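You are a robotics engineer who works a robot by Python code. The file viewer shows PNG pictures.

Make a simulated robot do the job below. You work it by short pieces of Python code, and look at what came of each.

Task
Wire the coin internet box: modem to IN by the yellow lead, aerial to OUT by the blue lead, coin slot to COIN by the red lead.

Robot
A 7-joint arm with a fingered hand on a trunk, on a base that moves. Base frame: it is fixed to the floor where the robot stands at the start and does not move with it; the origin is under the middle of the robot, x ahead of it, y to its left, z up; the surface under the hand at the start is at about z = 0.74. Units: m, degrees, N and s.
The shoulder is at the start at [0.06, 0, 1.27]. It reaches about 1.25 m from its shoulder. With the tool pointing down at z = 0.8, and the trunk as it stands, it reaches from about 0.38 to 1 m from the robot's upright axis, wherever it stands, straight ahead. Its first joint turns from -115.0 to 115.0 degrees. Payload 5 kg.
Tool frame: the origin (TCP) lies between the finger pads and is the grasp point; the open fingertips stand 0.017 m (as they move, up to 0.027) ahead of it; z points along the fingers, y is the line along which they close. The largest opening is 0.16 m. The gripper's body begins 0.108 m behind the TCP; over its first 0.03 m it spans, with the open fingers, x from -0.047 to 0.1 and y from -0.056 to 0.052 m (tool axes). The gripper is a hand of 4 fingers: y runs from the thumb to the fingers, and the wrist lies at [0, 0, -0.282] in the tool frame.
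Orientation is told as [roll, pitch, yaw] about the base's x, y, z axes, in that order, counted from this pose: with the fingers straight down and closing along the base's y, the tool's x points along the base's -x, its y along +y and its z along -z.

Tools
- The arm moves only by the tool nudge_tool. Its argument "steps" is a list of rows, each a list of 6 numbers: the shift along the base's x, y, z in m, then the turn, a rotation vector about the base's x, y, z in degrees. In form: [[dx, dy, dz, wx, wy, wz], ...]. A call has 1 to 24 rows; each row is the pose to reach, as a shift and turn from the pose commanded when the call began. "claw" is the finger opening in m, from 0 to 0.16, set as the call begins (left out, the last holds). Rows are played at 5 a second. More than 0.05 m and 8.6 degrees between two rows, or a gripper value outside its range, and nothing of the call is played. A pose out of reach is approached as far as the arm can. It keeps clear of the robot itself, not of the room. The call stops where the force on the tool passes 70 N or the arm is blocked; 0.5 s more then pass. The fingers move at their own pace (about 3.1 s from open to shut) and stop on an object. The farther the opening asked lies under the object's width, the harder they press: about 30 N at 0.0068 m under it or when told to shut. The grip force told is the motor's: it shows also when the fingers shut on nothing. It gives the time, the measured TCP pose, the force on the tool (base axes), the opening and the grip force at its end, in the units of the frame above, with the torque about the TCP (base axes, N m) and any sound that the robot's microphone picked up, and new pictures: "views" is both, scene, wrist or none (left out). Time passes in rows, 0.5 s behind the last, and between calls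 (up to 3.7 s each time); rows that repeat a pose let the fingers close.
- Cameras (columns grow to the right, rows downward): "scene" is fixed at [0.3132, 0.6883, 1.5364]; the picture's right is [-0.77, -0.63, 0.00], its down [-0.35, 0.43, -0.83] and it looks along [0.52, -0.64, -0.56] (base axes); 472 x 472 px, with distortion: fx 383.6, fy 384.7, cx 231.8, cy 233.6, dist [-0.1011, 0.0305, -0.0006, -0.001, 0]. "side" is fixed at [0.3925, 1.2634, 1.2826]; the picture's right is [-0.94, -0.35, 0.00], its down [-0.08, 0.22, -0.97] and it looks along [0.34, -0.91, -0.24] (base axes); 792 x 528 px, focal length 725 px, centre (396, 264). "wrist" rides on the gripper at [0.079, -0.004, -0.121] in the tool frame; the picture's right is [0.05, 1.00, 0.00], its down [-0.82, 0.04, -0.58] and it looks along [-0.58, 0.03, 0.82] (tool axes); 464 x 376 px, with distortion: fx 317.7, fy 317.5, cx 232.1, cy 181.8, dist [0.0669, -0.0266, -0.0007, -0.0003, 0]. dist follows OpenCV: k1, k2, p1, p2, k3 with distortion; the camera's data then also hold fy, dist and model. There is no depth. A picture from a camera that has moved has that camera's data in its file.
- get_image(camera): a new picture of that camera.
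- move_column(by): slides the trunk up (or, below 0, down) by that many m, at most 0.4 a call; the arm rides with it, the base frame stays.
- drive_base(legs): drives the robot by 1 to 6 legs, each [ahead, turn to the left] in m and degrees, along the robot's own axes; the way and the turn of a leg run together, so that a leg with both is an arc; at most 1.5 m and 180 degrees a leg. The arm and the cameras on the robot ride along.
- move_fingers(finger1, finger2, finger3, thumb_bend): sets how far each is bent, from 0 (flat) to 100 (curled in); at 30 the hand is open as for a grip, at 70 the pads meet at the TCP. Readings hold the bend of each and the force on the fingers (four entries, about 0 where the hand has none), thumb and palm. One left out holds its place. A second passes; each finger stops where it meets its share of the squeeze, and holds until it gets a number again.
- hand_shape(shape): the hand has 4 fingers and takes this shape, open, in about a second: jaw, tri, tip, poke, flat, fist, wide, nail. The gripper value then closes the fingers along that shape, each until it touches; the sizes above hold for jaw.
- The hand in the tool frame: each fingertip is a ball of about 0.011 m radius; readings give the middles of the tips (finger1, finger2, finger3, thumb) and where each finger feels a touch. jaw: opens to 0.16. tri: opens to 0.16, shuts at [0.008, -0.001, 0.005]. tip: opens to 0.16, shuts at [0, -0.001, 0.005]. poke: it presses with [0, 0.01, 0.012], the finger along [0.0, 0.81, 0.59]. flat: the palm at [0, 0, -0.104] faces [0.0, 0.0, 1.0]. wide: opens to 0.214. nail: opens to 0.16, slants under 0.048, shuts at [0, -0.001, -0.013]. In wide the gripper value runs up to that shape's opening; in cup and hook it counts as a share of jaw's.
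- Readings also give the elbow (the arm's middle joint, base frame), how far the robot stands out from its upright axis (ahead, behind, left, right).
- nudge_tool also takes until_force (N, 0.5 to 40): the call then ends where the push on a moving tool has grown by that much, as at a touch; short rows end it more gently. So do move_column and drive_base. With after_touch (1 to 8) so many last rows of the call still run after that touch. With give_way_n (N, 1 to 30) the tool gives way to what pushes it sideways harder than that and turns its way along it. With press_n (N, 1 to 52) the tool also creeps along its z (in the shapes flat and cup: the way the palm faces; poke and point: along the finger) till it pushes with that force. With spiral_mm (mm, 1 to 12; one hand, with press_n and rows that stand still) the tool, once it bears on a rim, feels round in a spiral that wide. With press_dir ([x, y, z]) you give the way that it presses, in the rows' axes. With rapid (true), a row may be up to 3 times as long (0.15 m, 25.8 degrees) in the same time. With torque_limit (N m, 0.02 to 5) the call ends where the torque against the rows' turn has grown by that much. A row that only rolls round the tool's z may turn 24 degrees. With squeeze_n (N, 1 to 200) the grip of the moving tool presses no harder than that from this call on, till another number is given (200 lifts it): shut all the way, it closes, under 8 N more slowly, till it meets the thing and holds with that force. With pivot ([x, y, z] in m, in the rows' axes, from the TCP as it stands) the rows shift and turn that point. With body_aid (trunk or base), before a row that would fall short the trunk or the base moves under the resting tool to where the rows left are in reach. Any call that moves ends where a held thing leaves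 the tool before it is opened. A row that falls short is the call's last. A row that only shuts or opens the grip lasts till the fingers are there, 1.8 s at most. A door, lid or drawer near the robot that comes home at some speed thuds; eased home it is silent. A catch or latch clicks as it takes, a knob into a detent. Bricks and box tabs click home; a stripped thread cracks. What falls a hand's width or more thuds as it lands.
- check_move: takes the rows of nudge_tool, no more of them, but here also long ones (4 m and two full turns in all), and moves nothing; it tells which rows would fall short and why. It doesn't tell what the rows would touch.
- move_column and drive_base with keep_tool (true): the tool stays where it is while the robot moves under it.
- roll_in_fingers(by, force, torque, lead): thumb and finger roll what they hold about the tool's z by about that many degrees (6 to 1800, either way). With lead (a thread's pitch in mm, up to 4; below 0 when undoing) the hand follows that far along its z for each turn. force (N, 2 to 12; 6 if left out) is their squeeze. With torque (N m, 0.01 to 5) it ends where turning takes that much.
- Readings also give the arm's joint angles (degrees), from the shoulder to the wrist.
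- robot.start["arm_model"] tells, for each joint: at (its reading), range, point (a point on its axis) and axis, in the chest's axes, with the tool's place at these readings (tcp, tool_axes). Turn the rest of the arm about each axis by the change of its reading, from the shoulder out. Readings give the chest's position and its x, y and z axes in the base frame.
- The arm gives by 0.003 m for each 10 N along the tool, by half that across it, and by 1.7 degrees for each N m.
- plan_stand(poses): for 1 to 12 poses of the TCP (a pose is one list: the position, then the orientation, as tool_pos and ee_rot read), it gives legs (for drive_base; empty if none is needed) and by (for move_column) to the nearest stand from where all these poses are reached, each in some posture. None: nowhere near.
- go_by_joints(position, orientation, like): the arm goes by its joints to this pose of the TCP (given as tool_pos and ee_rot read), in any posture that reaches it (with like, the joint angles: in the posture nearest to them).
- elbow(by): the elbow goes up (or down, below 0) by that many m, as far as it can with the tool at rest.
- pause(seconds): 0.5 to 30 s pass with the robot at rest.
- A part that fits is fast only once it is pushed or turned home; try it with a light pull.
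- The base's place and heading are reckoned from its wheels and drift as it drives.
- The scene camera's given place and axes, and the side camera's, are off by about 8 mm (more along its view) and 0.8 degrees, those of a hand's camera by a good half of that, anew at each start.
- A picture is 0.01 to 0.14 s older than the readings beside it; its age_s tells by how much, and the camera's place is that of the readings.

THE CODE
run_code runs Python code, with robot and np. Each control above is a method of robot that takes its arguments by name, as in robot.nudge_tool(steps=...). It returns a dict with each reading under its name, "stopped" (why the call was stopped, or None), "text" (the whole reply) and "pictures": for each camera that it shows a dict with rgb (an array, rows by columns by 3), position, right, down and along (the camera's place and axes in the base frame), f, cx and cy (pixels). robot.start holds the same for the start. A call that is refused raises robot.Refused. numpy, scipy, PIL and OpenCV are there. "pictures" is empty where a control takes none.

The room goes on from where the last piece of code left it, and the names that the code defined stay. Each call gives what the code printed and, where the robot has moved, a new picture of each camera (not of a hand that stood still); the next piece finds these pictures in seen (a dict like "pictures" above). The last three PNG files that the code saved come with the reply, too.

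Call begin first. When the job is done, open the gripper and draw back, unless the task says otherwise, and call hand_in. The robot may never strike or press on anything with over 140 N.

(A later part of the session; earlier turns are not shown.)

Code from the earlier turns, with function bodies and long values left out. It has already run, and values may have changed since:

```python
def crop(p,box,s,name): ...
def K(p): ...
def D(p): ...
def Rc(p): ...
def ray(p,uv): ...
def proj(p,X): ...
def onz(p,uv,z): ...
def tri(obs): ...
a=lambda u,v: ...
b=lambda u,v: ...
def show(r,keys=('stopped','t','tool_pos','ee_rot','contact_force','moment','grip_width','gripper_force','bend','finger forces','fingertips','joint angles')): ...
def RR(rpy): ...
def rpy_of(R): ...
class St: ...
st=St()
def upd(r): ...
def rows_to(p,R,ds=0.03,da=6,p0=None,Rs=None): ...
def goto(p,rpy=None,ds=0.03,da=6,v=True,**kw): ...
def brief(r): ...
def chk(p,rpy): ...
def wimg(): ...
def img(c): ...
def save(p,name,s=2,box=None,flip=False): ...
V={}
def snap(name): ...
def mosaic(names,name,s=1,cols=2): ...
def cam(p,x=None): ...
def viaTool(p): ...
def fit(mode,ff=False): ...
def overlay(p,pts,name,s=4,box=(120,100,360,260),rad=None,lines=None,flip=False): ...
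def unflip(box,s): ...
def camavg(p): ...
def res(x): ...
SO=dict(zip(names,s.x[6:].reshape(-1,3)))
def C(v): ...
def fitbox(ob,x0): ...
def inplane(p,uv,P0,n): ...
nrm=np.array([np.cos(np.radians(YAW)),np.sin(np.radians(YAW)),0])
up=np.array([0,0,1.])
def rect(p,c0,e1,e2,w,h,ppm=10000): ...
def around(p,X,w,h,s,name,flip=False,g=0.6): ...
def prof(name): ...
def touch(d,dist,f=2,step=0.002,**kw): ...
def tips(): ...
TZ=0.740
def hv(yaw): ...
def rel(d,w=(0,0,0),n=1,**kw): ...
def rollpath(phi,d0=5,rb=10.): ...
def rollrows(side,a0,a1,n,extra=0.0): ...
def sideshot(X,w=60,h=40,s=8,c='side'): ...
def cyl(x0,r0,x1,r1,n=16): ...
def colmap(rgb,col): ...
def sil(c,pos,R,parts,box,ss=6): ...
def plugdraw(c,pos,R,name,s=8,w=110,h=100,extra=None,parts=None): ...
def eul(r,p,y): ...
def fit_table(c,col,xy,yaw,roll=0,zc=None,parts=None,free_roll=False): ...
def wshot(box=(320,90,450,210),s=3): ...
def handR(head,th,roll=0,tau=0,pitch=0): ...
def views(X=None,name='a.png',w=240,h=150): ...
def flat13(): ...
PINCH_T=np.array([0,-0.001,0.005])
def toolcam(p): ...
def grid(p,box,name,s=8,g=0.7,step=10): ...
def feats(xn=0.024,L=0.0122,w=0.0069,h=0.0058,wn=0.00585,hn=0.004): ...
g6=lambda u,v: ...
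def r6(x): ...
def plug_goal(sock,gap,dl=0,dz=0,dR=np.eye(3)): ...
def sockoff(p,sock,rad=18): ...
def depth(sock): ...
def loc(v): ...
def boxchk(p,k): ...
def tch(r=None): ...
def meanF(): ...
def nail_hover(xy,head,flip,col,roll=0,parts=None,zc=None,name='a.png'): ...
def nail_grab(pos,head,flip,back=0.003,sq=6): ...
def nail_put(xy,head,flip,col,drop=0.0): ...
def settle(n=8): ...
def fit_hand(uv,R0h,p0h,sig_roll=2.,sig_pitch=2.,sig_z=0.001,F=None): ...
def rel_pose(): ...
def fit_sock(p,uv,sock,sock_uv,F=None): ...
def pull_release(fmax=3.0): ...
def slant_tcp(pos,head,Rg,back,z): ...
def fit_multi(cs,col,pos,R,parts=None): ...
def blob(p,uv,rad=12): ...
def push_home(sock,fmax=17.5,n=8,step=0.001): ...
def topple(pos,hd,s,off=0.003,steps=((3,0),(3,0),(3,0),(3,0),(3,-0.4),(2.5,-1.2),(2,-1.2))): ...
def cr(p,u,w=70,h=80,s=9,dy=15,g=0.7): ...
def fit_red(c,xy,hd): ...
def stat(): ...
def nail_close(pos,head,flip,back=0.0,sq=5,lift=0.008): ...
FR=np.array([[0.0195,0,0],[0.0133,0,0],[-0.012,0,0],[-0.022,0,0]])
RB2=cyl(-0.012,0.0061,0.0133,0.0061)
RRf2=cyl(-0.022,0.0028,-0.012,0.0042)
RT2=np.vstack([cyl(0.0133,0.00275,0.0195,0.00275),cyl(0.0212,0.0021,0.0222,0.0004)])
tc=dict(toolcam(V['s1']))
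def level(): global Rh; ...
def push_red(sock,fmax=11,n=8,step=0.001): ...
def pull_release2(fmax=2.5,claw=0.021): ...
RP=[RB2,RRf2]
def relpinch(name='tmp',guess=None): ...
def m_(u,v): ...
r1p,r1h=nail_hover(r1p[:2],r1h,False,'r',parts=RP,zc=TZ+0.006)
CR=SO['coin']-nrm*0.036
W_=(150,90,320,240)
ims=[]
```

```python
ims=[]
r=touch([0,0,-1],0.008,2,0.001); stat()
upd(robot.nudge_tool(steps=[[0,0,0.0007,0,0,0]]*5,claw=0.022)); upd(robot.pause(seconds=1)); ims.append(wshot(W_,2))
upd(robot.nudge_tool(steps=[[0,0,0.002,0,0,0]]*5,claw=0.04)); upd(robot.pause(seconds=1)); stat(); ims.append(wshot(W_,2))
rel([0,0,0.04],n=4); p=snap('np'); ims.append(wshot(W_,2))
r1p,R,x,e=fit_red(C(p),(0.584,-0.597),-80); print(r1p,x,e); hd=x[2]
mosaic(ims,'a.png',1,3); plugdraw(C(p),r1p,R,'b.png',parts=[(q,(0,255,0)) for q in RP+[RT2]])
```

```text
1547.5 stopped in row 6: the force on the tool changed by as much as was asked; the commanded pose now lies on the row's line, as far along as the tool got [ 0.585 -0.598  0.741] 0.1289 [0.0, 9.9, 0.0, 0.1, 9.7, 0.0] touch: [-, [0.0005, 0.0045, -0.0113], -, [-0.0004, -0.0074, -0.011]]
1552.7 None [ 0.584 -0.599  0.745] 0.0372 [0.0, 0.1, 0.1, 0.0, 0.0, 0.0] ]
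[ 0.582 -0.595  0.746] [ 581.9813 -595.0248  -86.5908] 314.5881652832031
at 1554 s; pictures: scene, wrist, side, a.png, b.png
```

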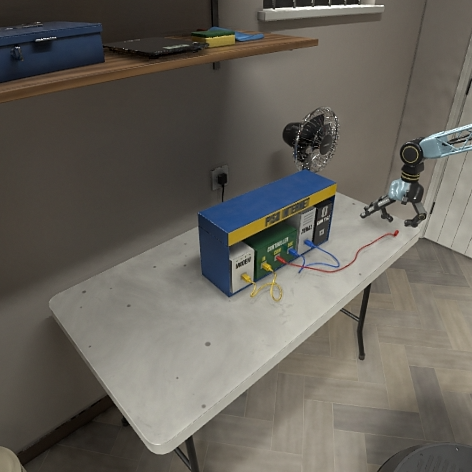

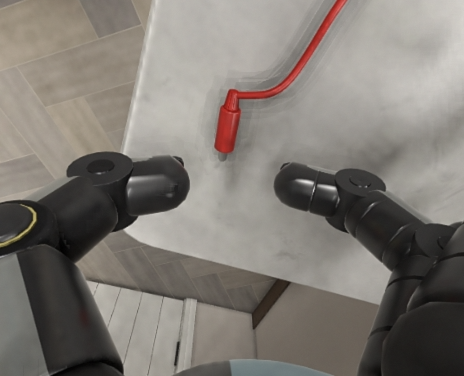

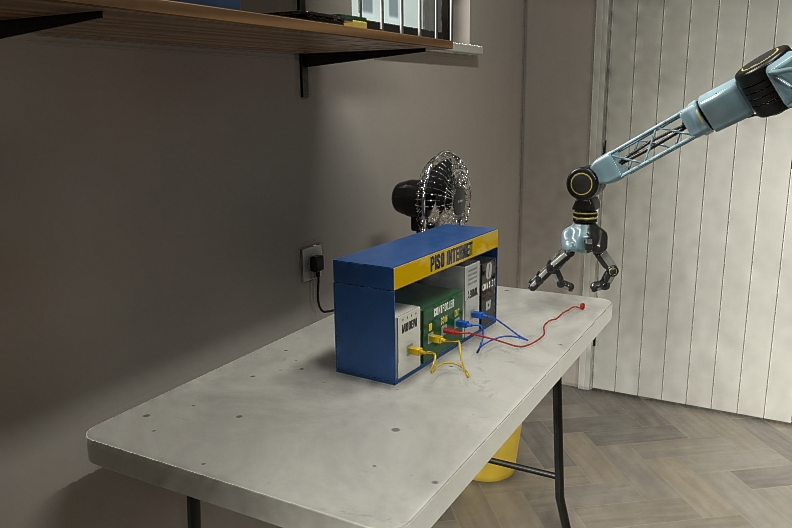

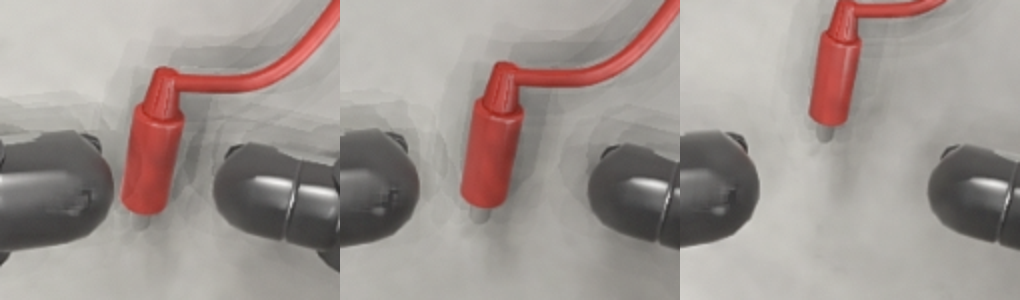

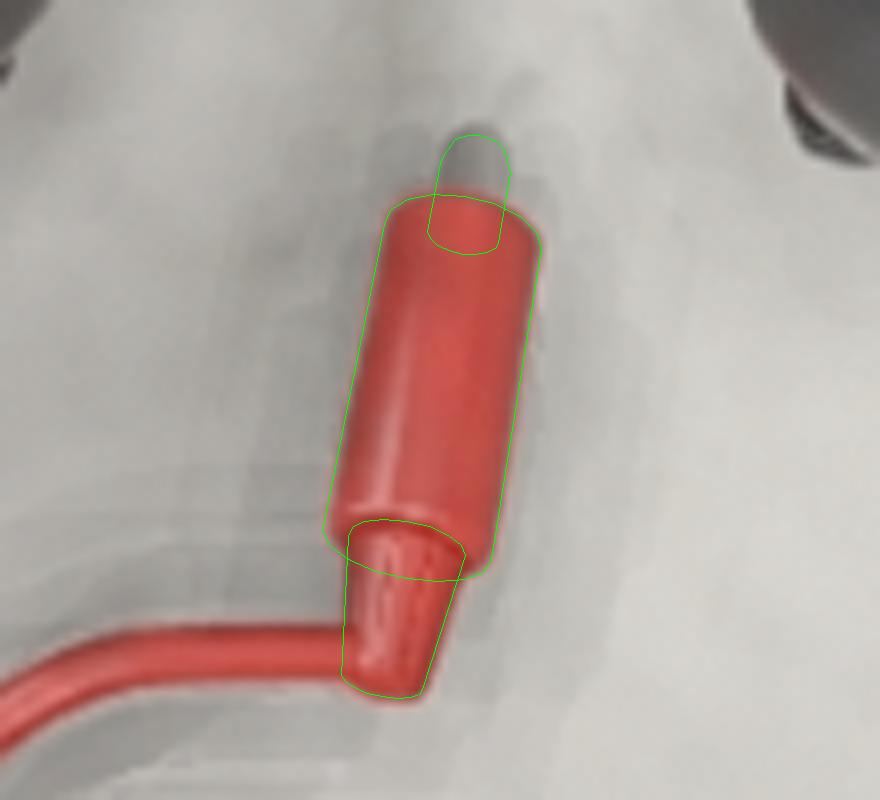

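```python
goto([0.58,-0.585,0.91],None,v=False)
upd(robot.hand_shape(shape='tip')); upd(robot.nudge_tool(steps=[[0]*6]*4,claw=0.026))
for yw in (-150,-215,-250):
    goto([0.58,-0.585,0.91],[0,0,yw],da=7)
Rg=handR(hd,72,4,-3)
print(chk([0.58,-0.585,0.88],rpy_of(Rg)))
goto([0.58,-0.585,0.88],Rg,ds=0.02,da=5)
print(tips())
```

```text
stopped: None | t: 1563.6 | tool_pos: [0.5789, -0.5836, 0.9094] | ee_rot: [-0.1, -0.1, -150.0] | contact_force: [0.2, 0.2, 0.2] | grip_width: 0.0264 | gripper_force: 0.1 | joint angles: [78.3, 75.5, 53.0, 79.6, -65.5, 58.3, 49.4] | elbow: [0.1935, -0.4714, 1.4232]
stopped: None | t: 1566.0 | tool_pos: [0.5805, -0.5869, 0.9089] | ee_rot: [-0.1, 0.0, 145.0] | contact_force: [-0.7, -0.5, -0.4] | grip_width: 0.0264 | gripper_force: 0.0 | joint angles: [74.4, 71.1, 44.7, 79.4, -56.2, 53.0, 110.4] | elbow: [0.2207, -0.4586, 1.4483]
stopped: None | t: 1567.5 | tool_pos: [0.5791, -0.5841, 0.9119] | ee_rot: [0.0, -0.1, 109.8] | contact_force: [-0.6, -0.7, 0.5] | grip_width: 0.0264 | gripper_force: 0.1 | joint angles: [71.4, 68.6, 38.7, 79.9, -50.0, 49.5, 143.0] | elbow: [0.2371, -0.4466, 1.4722]
every row is in reach
fingertips at the last pose, as now bent (base frame): [[0.456, -0.583, 0.906], [0.556, -0.591, 0.877], [0.457, -0.564, 0.85], [0.606, -0.589, 0.88]]
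stopped: None | t: 1573.4 | tool_pos: [0.5807, -0.5846, 0.88] | ee_rot: [-8.9, 71.8, 82.1] | contact_force: [-0.1, 0.3, 0.8] | grip_width: 0.0264 | gripper_force: 0.0 | joint angles: [-2.0, 86.6, -41.3, 97.6, 80.6, -31.2, 101.8] | elbow: [0.5633, -0.0123, 1.3131]
[[ 0.4563 -0.583   0.9065]
 [ 0.557  -0.5902  0.8768]
 [ 0.4579 -0.5635  0.8495]
 [ 0.6073 -0.5877  0.8798]]
at 1573 s; pictures: scene, wrist, side
```

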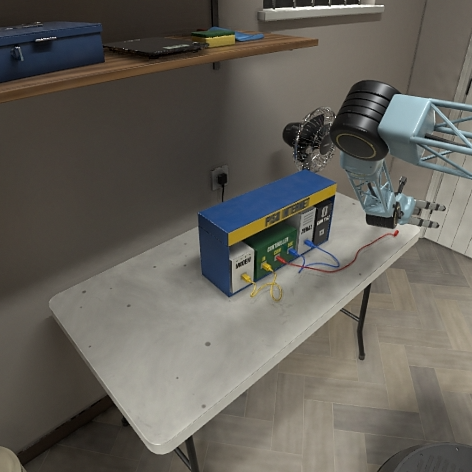

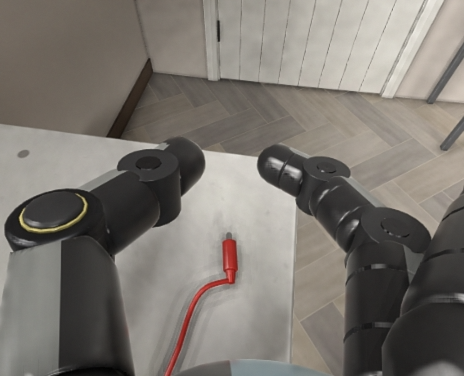

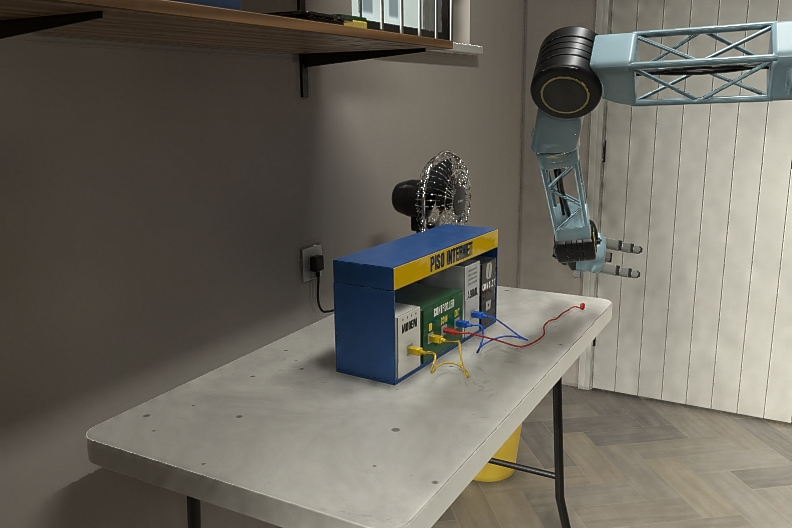

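```python
goto(slant_tcp(r1p,hd,Rg,0.006,TZ+0.045),Rg,ds=0.012,until_force=4)
p=snap('sh')
pos,R,x,e=fit_red(C(p),r1p[:2],hd); print(pos,x,e)
plugdraw(C(p),pos,R,'a.png',parts=[(q,(0,255,0)) for q in RP+[RT2]]); print(tips()); print(st.r['fingertips'])
```

```text
stopped: None | t: 1577.7 | tool_pos: [0.5789, -0.5844, 0.7879] | ee_rot: [-9.8, 71.6, 81.0] | contact_force: [-0.1, 0.5, 0.3] | grip_width: 0.0264 | gripper_force: 0.0 | joint angles: [1.0, 95.0, -37.8, 88.4, 85.5, -34.3, 100.1] | elbow: [0.554, -0.0386, 1.2405]
[ 0.5812 -0.5959  0.746 ] [ 581.2187 -595.8599  -86.9128] 351.4306640625
[[ 0.4545 -0.5825  0.8133]
 [ 0.5554 -0.59    0.7841]
 [ 0.4566 -0.5628  0.7564]
 [ 0.6057 -0.5877  0.7873]]
[[0.03, 0.123, -0.0127], [-0.0003, 0.0239, 0.0057], [-0.0302, 0.1239, -0.0136], [-0.0004, -0.0265, 0.0037]]
at 1578 s; pictures: scene, wrist, side, a.png
```

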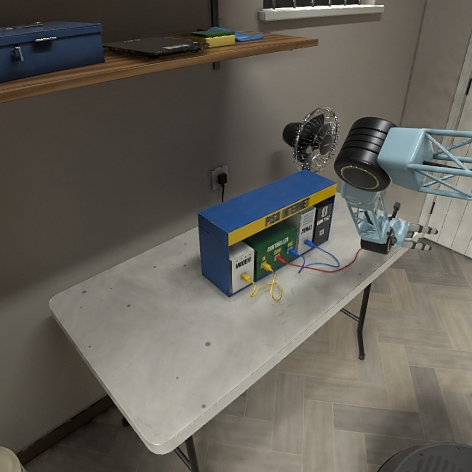

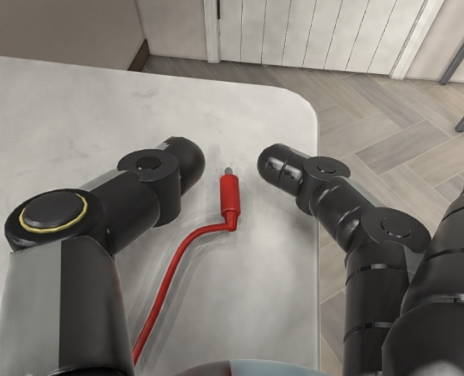

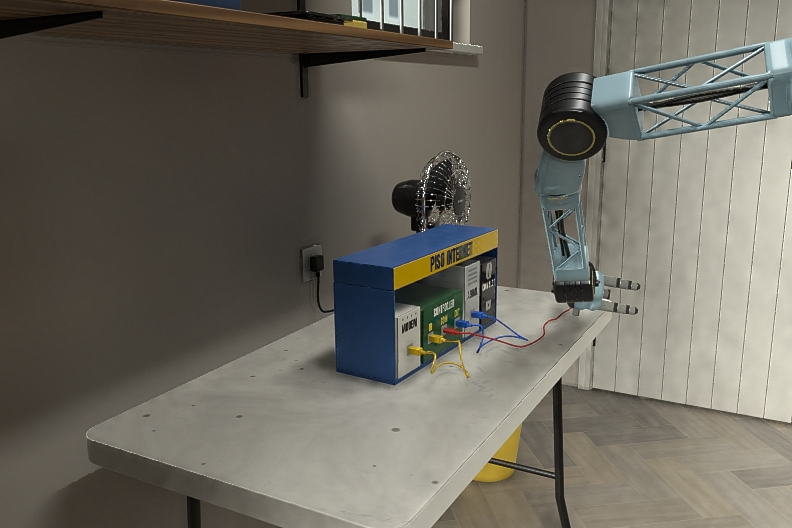

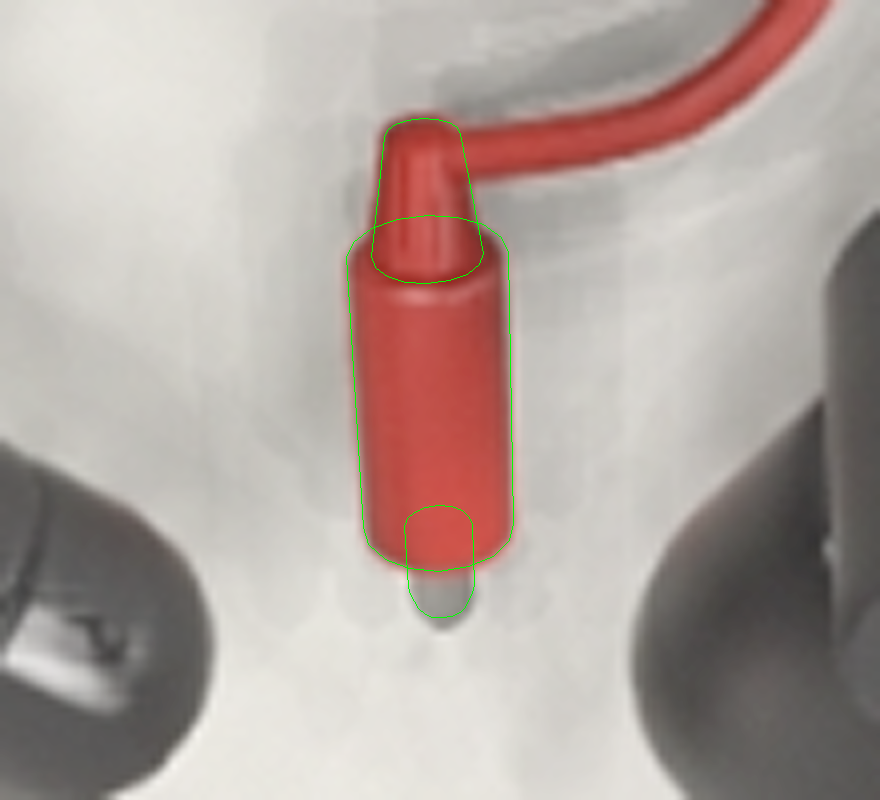

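```python
r1p=pos.copy(); head=-86.8
Rg=handR(head,72,4,-3)
goto(slant_tcp(r1p,head,Rg,0.0062,TZ+0.019),Rg,ds=0.008,v=False,until_force=4)
W_=(165,100,305,230)
r=touch([0,0,-1],0.013,4,0.001); print(st.p+st.R@PINCH_T); stat(); print(tips(),meanF(),st.r['moment'])
pos,hh,o=relpinch(guess=r1p); mosaic([wshot(W_,5)],'a.png',1,1)
```

```text
[ 0.5812 -0.5908  0.7509]
1582.3 stopped in row 10: the force on the tool changed by as much as was asked; the commanded pose now lies on the row's line, as far along as the tool got [ 0.58  -0.586  0.752] 0.0265 [0.0, 2.0, 0.0, 0.0, 0.1, 0.0] touch: [-, [-0.0078, 0.0231, 0.0132], -, -]
[[ 0.4555 -0.5843  0.7783]
 [ 0.5571 -0.5919  0.7498]
 [ 0.4575 -0.5647  0.7214]
 [ 0.6067 -0.5893  0.7523]] [-0.18 -0.18  1.81] [-0.02, 0.02, -0.04]
plug [ 0.5824 -0.5963  0.746 ] -86.8 pinch ahead,left,z [-5.6 -0.9 11. ] 398
at 1583 s; pictures: scene, wrist, side, a.png
```

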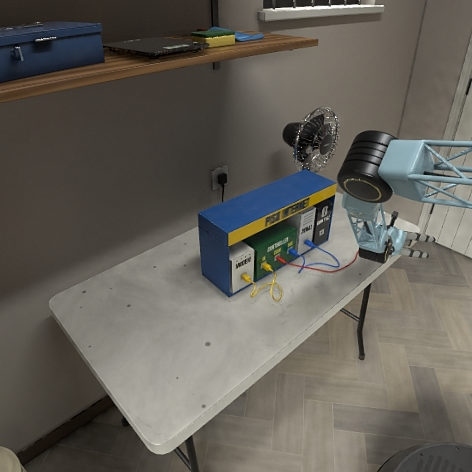

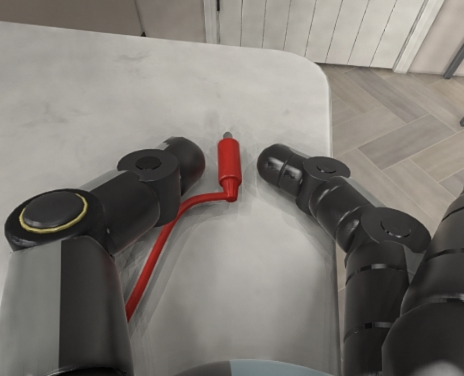

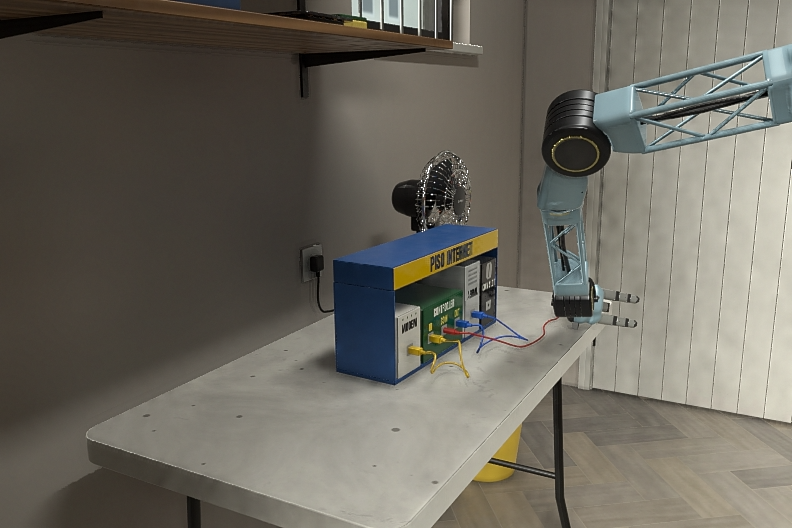

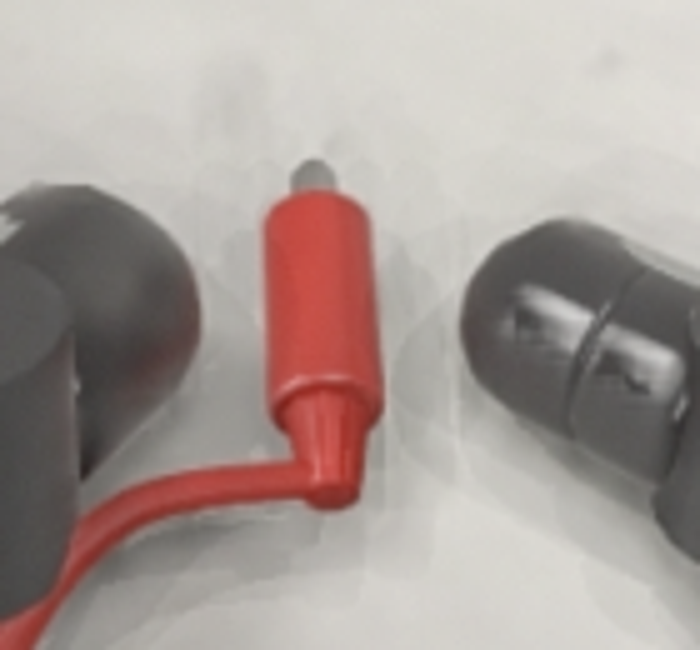

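```python
rel(hv(head)*(-0.0006)+hv(head+90)*0.0008)
pos,hh,o=relpinch(guess=pos); head_p=hh
ims=[wshot(W_,3)]
r=upd(robot.nudge_tool(steps=[[0]*6]*7,claw=0.0,squeeze_n=12,press_n=5.5,press_dir=[0,0,-1])); Rclose=st.R.copy(); print(st.p+st.R@PINCH_T,tips()[[1,3]]); stat(); ims.append(wshot(W_,3))
r=rel([0,0.002,0.012],n=4); stat(); ims.append(wshot(W_,3))
for sq in (20,30):
    if st.r['finger forces'][1]<2: break
    r=upd(robot.nudge_tool(steps=[[0]*6]*6,claw=0.0,squeeze_n=sq)); upd(robot.pause(seconds=1)); stat()
ims.append(wshot(W_,3)); mosaic(ims,'a.png',1,4); print(st.r['fingertips'])
```

```text
plug [ 0.582  -0.5972  0.746 ] -86.7 pinch ahead,left,z [-6.8  0.1 13. ] 410
[ 0.5821 -0.5899  0.7507] [[ 0.5682 -0.5921  0.7494]
 [ 0.5976 -0.5886  0.752 ]]
1587.1 None [ 0.581 -0.585  0.752] 0.005 [0.1, 13.5, 0.6, 0.0, 11.0, 0.1] touch: [-, [-0.003, 0.0068, 0.0067], [-0.0396, 0.0414, -0.0889], [-0.0016, -0.0061, 0.0084]]
1588.4 None [ 0.581 -0.582  0.764] 0.0044 [0.0, 6.1, 0.1, 0.0, 5.6, 0.0] touch: [-, [-0.003, 0.006, 0.0064], -, [-0.0018, -0.0057, 0.0074]]
1590.7 None [ 0.581 -0.582  0.764] 0.0044 [0.0, 8.2, 0.0, 0.0, 7.5, 0.0] touch: [-, [-0.0028, 0.0063, 0.0062], -, [-0.0022, -0.0062, 0.008]]
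1593.0 None [ 0.581 -0.582  0.764] 0.0041 [0.0, 12.5, 0.0, 0.1, 11.8, 0.0] touch: [-, [-0.0026, 0.0059, 0.0066], -, [-0.0023, -0.0062, 0.0072]]
[[0.0297, 0.0939, 0.0041], [-0.0002, 0.0132, 0.007], [-0.0301, 0.095, 0.0055], [0.0002, -0.0151, 0.0044]]
at 1593 s; pictures: scene, wrist, side, a.png
```

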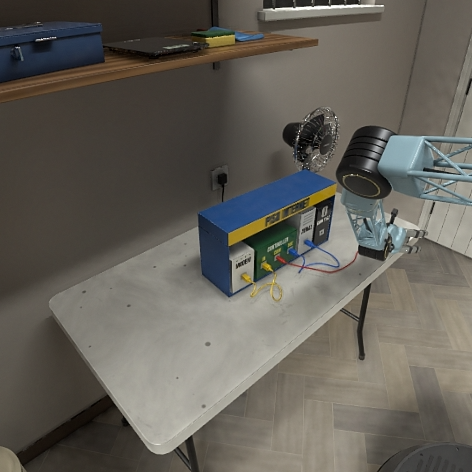

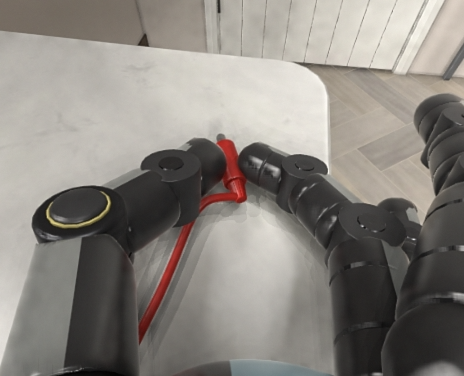

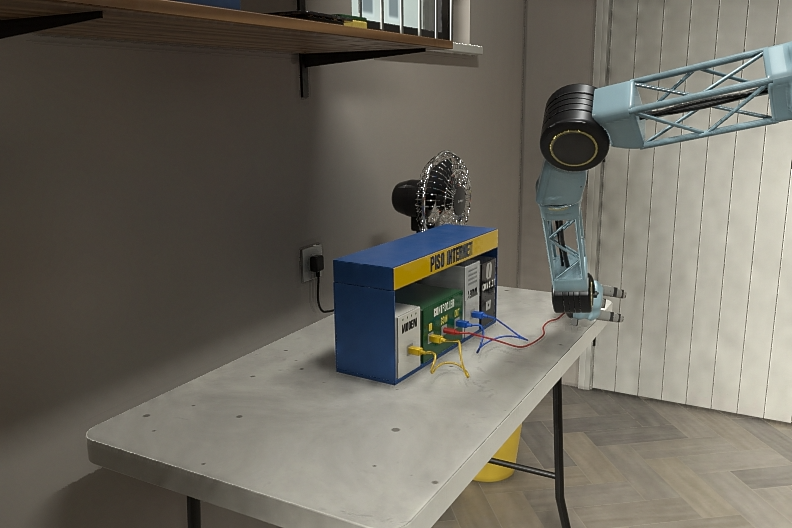

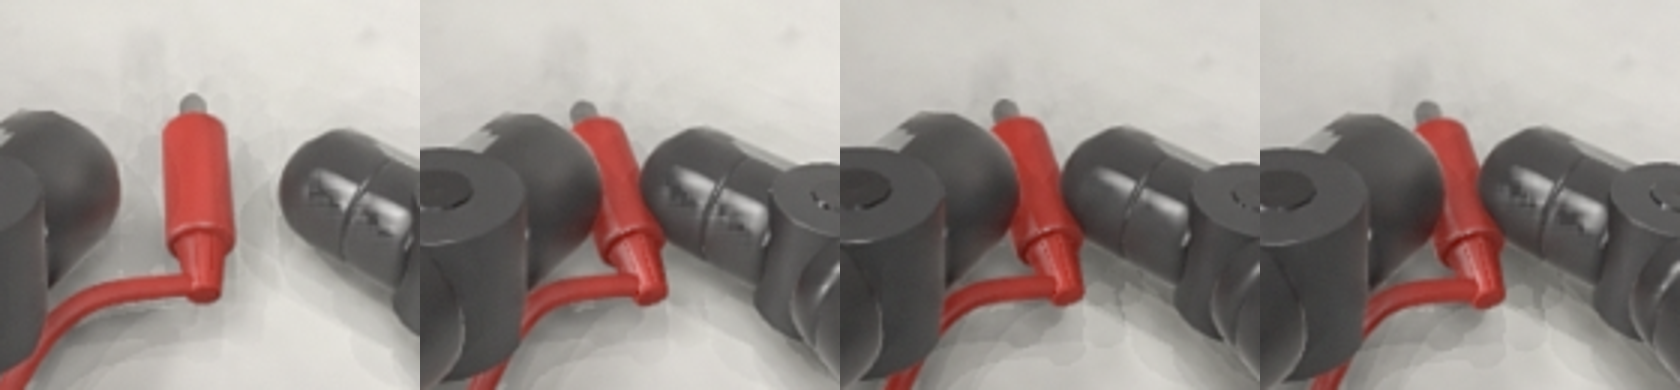

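```python
rel([0,0.003,0.008],n=2); flat13(); stat()
FT=[];TT=[]
for i in range(4):
    upd(robot.pause(seconds=0.5)); FT.append(st.r['fingertips']); TT.append([st.r['touch'][1],st.r['touch'][3]])
FT=np.mean(FT,0); print(FT,st.r['bend'],np.mean(TT,0))
p=snap('h1'); G=grid(p,(190,115,275,220),'b.png',9)
```

```text
1594.8 None [ 0.581 -0.579  0.77 ] 0.1291 [0.1, 12.3, 0.1, 0.1, 11.7, 0.1] touch: [-, [-0.0033, 0.0057, 0.0058], -, [-0.002, -0.0055, 0.007]]
[[ 0.031   0.1256 -0.0174]
 [-0.0002  0.0132  0.007 ]
 [-0.0304  0.1264 -0.0164]
 [ 0.0002 -0.0151  0.0044]] [1.0, 69.0, 0.0, 68.0] [[-0.0033  0.0061  0.0062]
 [-0.0019 -0.0059  0.0072]]
at 1597 s; pictures: scene, wrist, side, b.png
```

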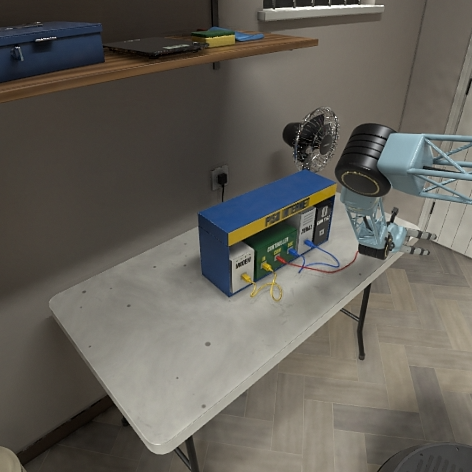

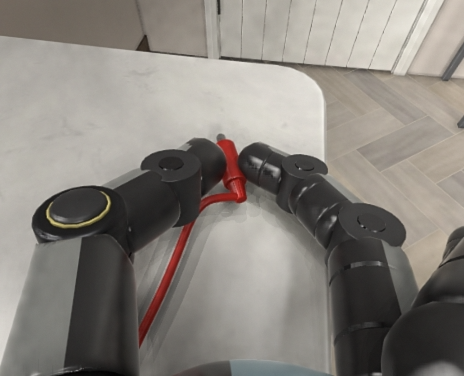

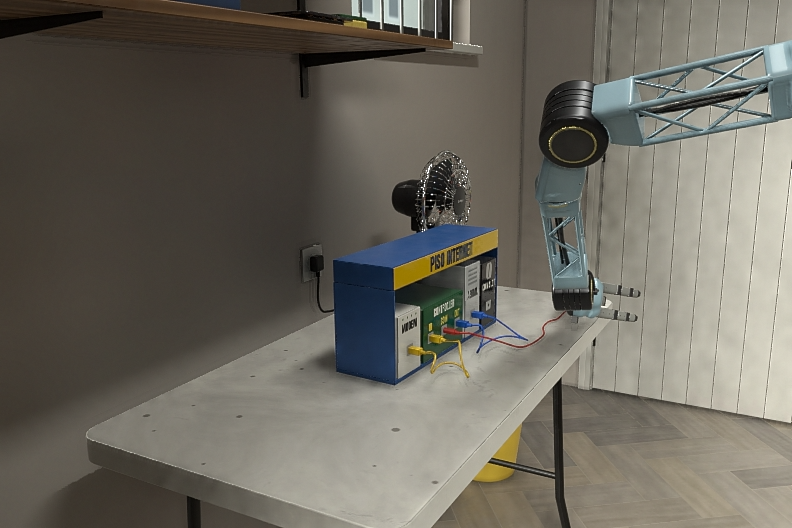

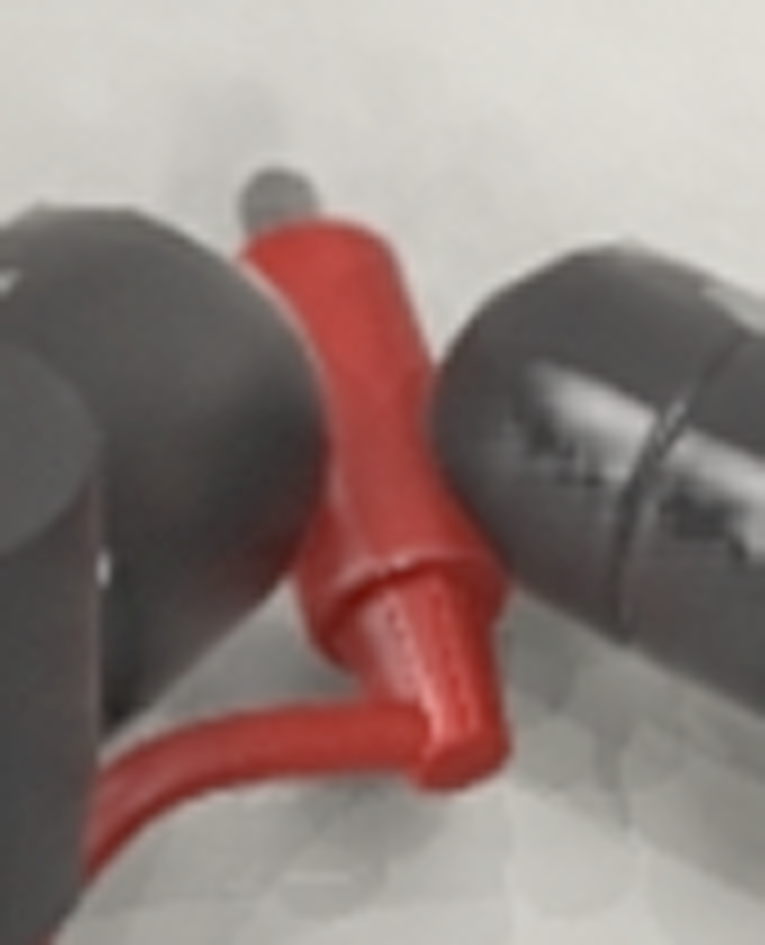

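```python
uv=[G(279,207),G(316,274),G(401,611),G(461,756)]
R0h=Rclose.T@eul(0,0,head+12); p0h=PINCH_T+R0h@[0.0065,0,-0.0045]
ph,Rh=fit_hand(uv,R0h,p0h,sig_roll=0.1,sig_pitch=1.5,sig_z=0.0006,F=FR)
level(); print('pinch in plug frame',Rh.T@((FT[1]+FT[3])/2-ph)*1000, 'tips in plug frame',(FT-ph)@Rh*1000); print(Rh[:,0],np.degrees(np.arcsin(Rh[1,0])))
tc['rgb']=p['rgb']; plugdraw(tc,ph,Rh,'b.png',parts=[(q,(0,255,0)) for q in (RB2,RRf2,RT2)])
```

```text
fit [-2.3566 -0.9317  0.1762] [ 0.     -1.6389 -0.1576] 2.4656012868997834
pinch in plug frame [-3.3928  0.9176  4.1628] tips in plug frame [[ -46.631  -118.5929   41.0031]
 [  -5.833   -13.0689    3.5496]
 [ -65.3038 -114.5564  -17.3632]
 [  -0.9526   14.9041    4.776 ]]
[ 0.3157 -0.252   0.9148] -14.597890895739244
at 1597 s; pictures: b.png
```

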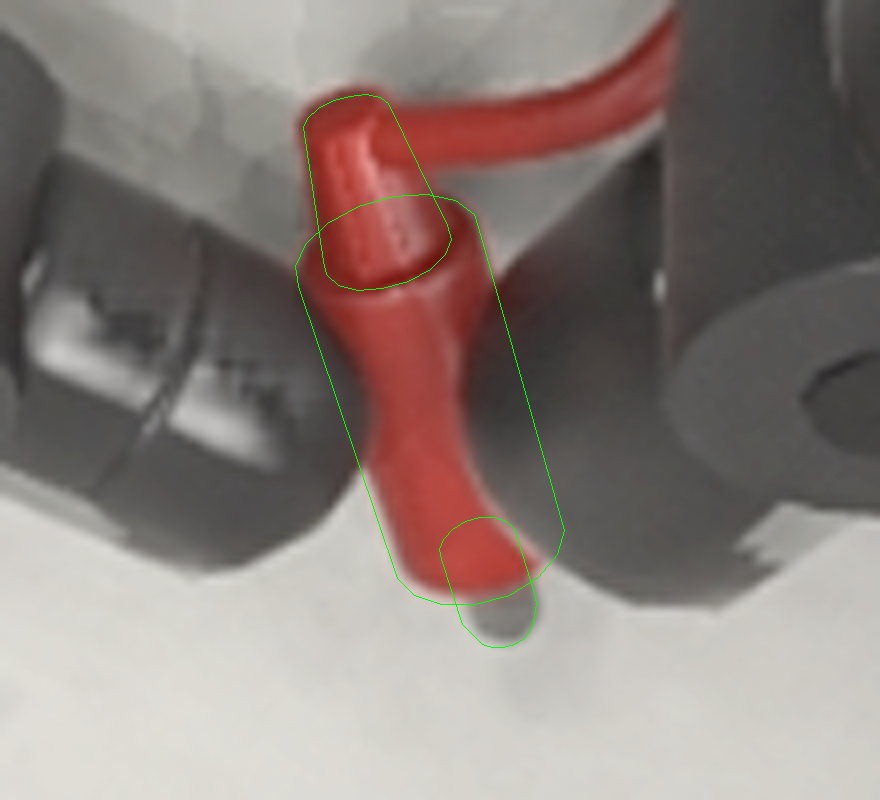

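```python
ims=[]
goto(st.p+[-0.002,-0.006,-0.010],None,ds=0.004,v=False,until_force=3)
r=touch([0,0,-1],0.012,2.5,0.001); stat(); print(tips()[[1,3]]); ims.append(wshot(W_,3))
upd(robot.nudge_tool(steps=[[0,0,0.0005,0,0,0]]*6,claw=0.016)); upd(robot.pause(seconds=1)); stat(); ims.append(wshot(W_,3))
rel(up*0.005,n=3); stat(); ims.append(wshot(W_,3))
g_=st.p+st.R@ph; head=-78
pos,hh,o=relpinch(guess=g_); mosaic(ims,'a.png',1,3)
```

```text
1601.0 stopped in row 10: the force on the tool changed by as much as was asked; the commanded pose now lies on the row's line, as far along as the tool got [ 0.579 -0.586  0.752] 0.1306 [0.1, 12.9, 0.0, 0.0, 11.7, 0.1] touch: [-, [-0.003, 0.0062, 0.0053], -, [-0.0029, -0.0058, 0.0074]]
[[ 0.5664 -0.5931  0.7491]
 [ 0.5946 -0.5905  0.7518]]
1604.3 None [ 0.579 -0.586  0.752] 0.0108 [0.0, 0.7, 0.0, 0.1, 0.4, 0.1] touch: [-, [-0.006, 0.0115, 0.0064], -, [-0.0061, -0.0105, 0.0092]]
1605.4 None [ 0.578 -0.586  0.757] 0.0169 [0.0, 0.0, 0.0, 0.0, 0.0, 0.0] ]
plug [ 0.5798 -0.5938  0.746 ] -74.7 pinch ahead,left,z [-3.  -0.  15.3] 458
at 1606 s; pictures: scene, wrist, side, a.png
```

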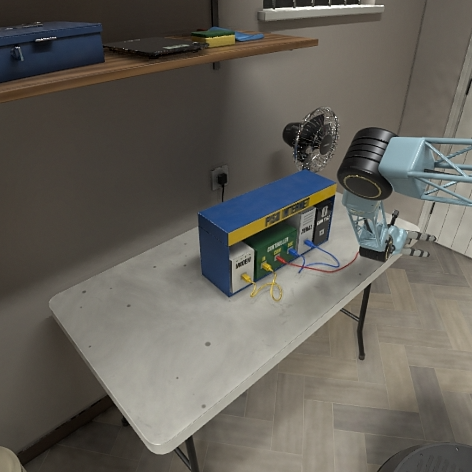

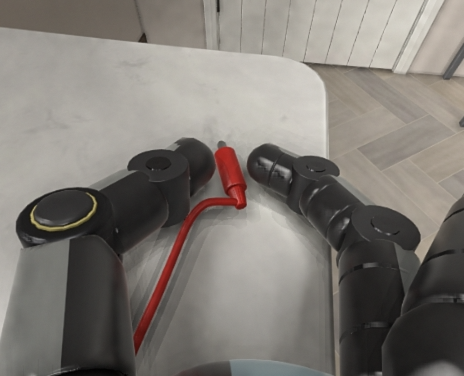

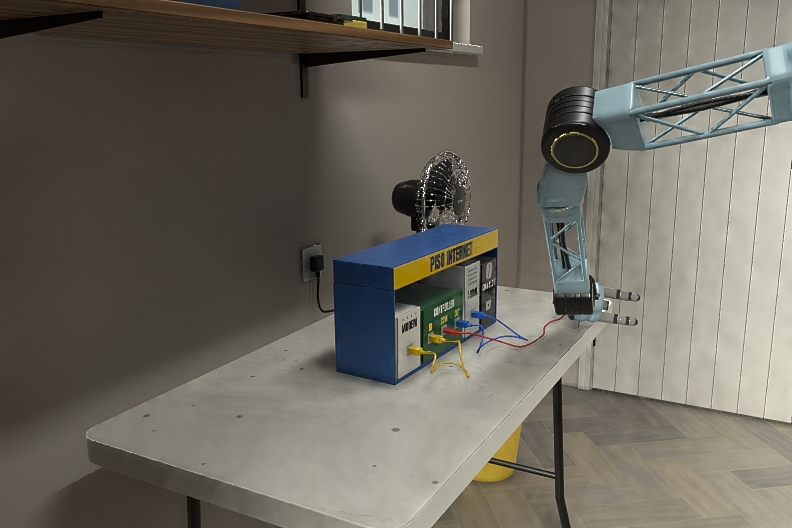

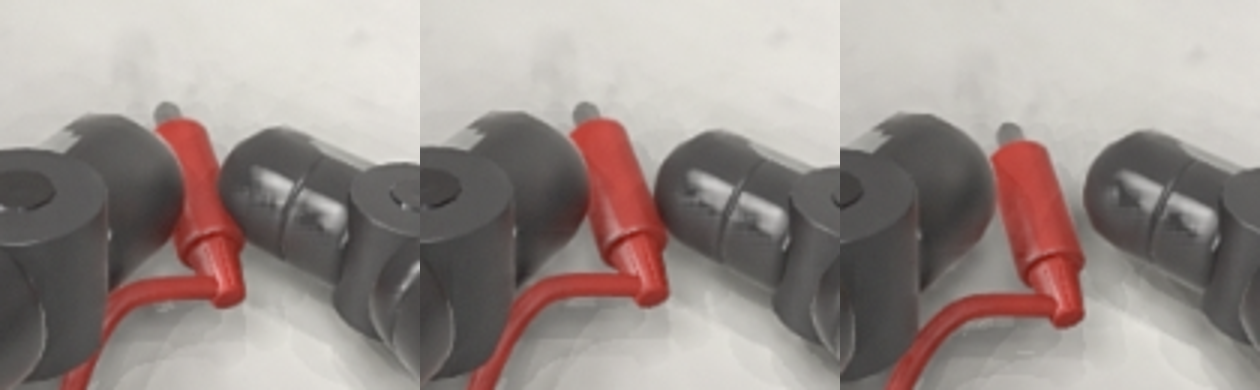

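```python
r1p=pos.copy(); head=-75.0
Rg=handR(head,71.5,3.5,-3)
rel(up*0.005,n=2)
goto(slant_tcp(r1p,head,Rg,0.0065,TZ+0.020),Rg,ds=0.005,da=3,v=False,until_force=3)
upd(robot.nudge_tool(steps=[[0]*6]*4,claw=0.0125))
pos,hh,o=relpinch(guess=pos); ims=[wshot(W_,4)]
rel(hv(head)*(-0.0065-o[0]/1000)*0.8+hv(head+90)*(-o[1]/1000*0.8)-up*0.004,n=4)
pos,hh,o=relpinch(guess=pos); ims.append(wshot(W_,4))
r=touch([0,0,-1],0.010,3,0.001); stat(); print(tips()[[1,3]])
pos,hh,o=relpinch(guess=pos); ims.append(wshot(W_,4)); mosaic(ims,'a.png',1,3)
```

```text
plug [ 0.5801 -0.5927  0.746 ] -69.2 pinch ahead,left,z [-3.6  0.4 20.3] 318
plug [ 0.5795 -0.5903  0.746 ] -69.2 pinch ahead,left,z [-3.1 -0.2 16.2] 304
1614.1 stopped in row 8: the force on the tool changed by as much as was asked; the commanded pose now lies on the row's line, as far along as the tool got [ 0.577 -0.582  0.753] 0.0118 [0.0, 1.6, 0.1, 0.1, 0.4, 0.0] touch: [-, [-0.0085, 0.0164, 0.0127], -, [-0.011, -0.019, 0.0088]]
[[ 0.5612 -0.591   0.7495]
 [ 0.5963 -0.5828  0.7518]]
plug [ 0.5773 -0.5879  0.746 ] -70.1 pinch ahead,left,z [-0.8  1.7 11.3] 354
at 1615 s; pictures: scene, wrist, side, a.png
```

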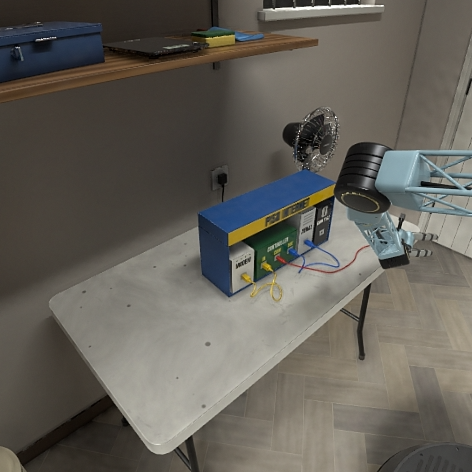

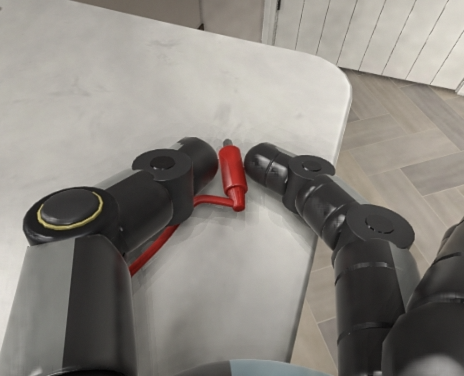

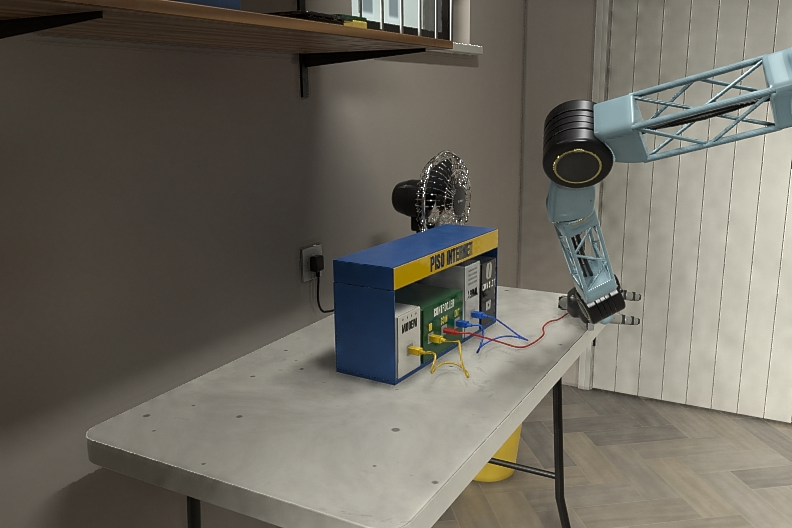

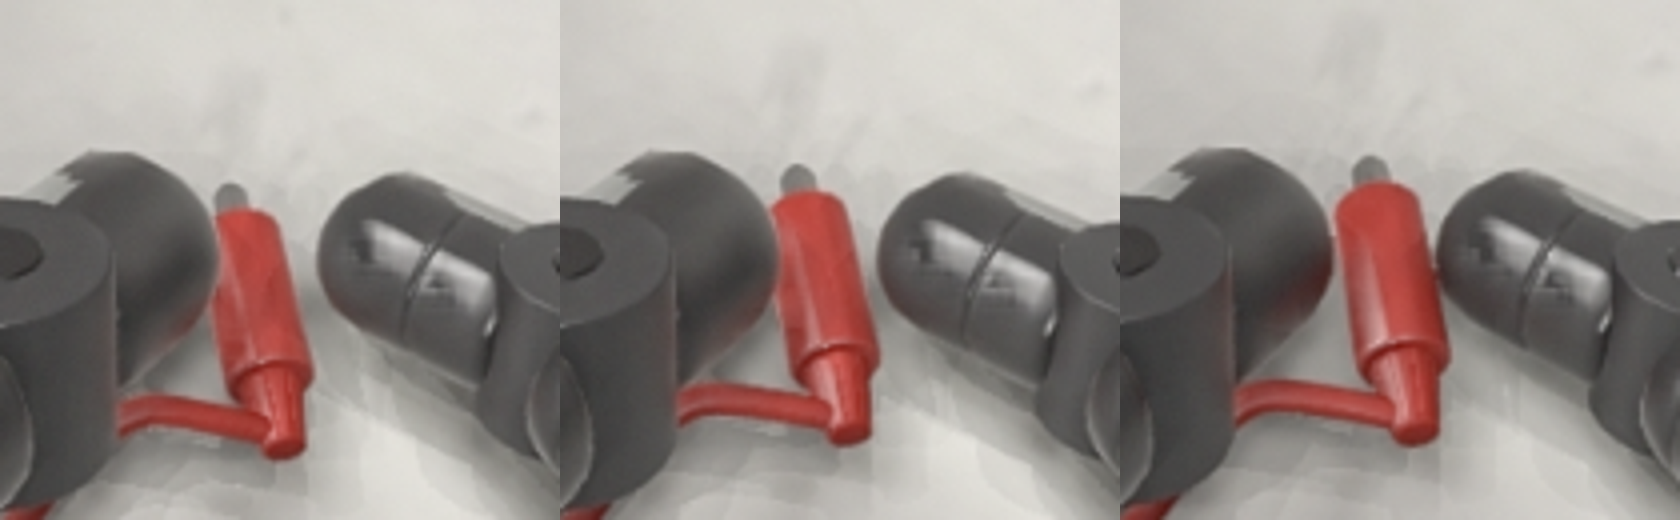

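```python
rel(up*0.035,n=6); 
pos,hh,o=relpinch(guess=pos); p=V['tmp']
mosaic([sideshot([0.60,-0.5,0.76],110,70,7),sideshot([0.60,-0.5,0.76],110,70,7,'scene')],'a.png',1,2)
save(p,'b.png',3,(90,100,330,376))
```

```text
plug [ 0.5789 -0.5867  0.746 ] -70.1 pinch ahead,left,z [ 0.3 -1.6 45.8] 378
at 1617 s; pictures: scene, wrist, side, a.png, b.png
```

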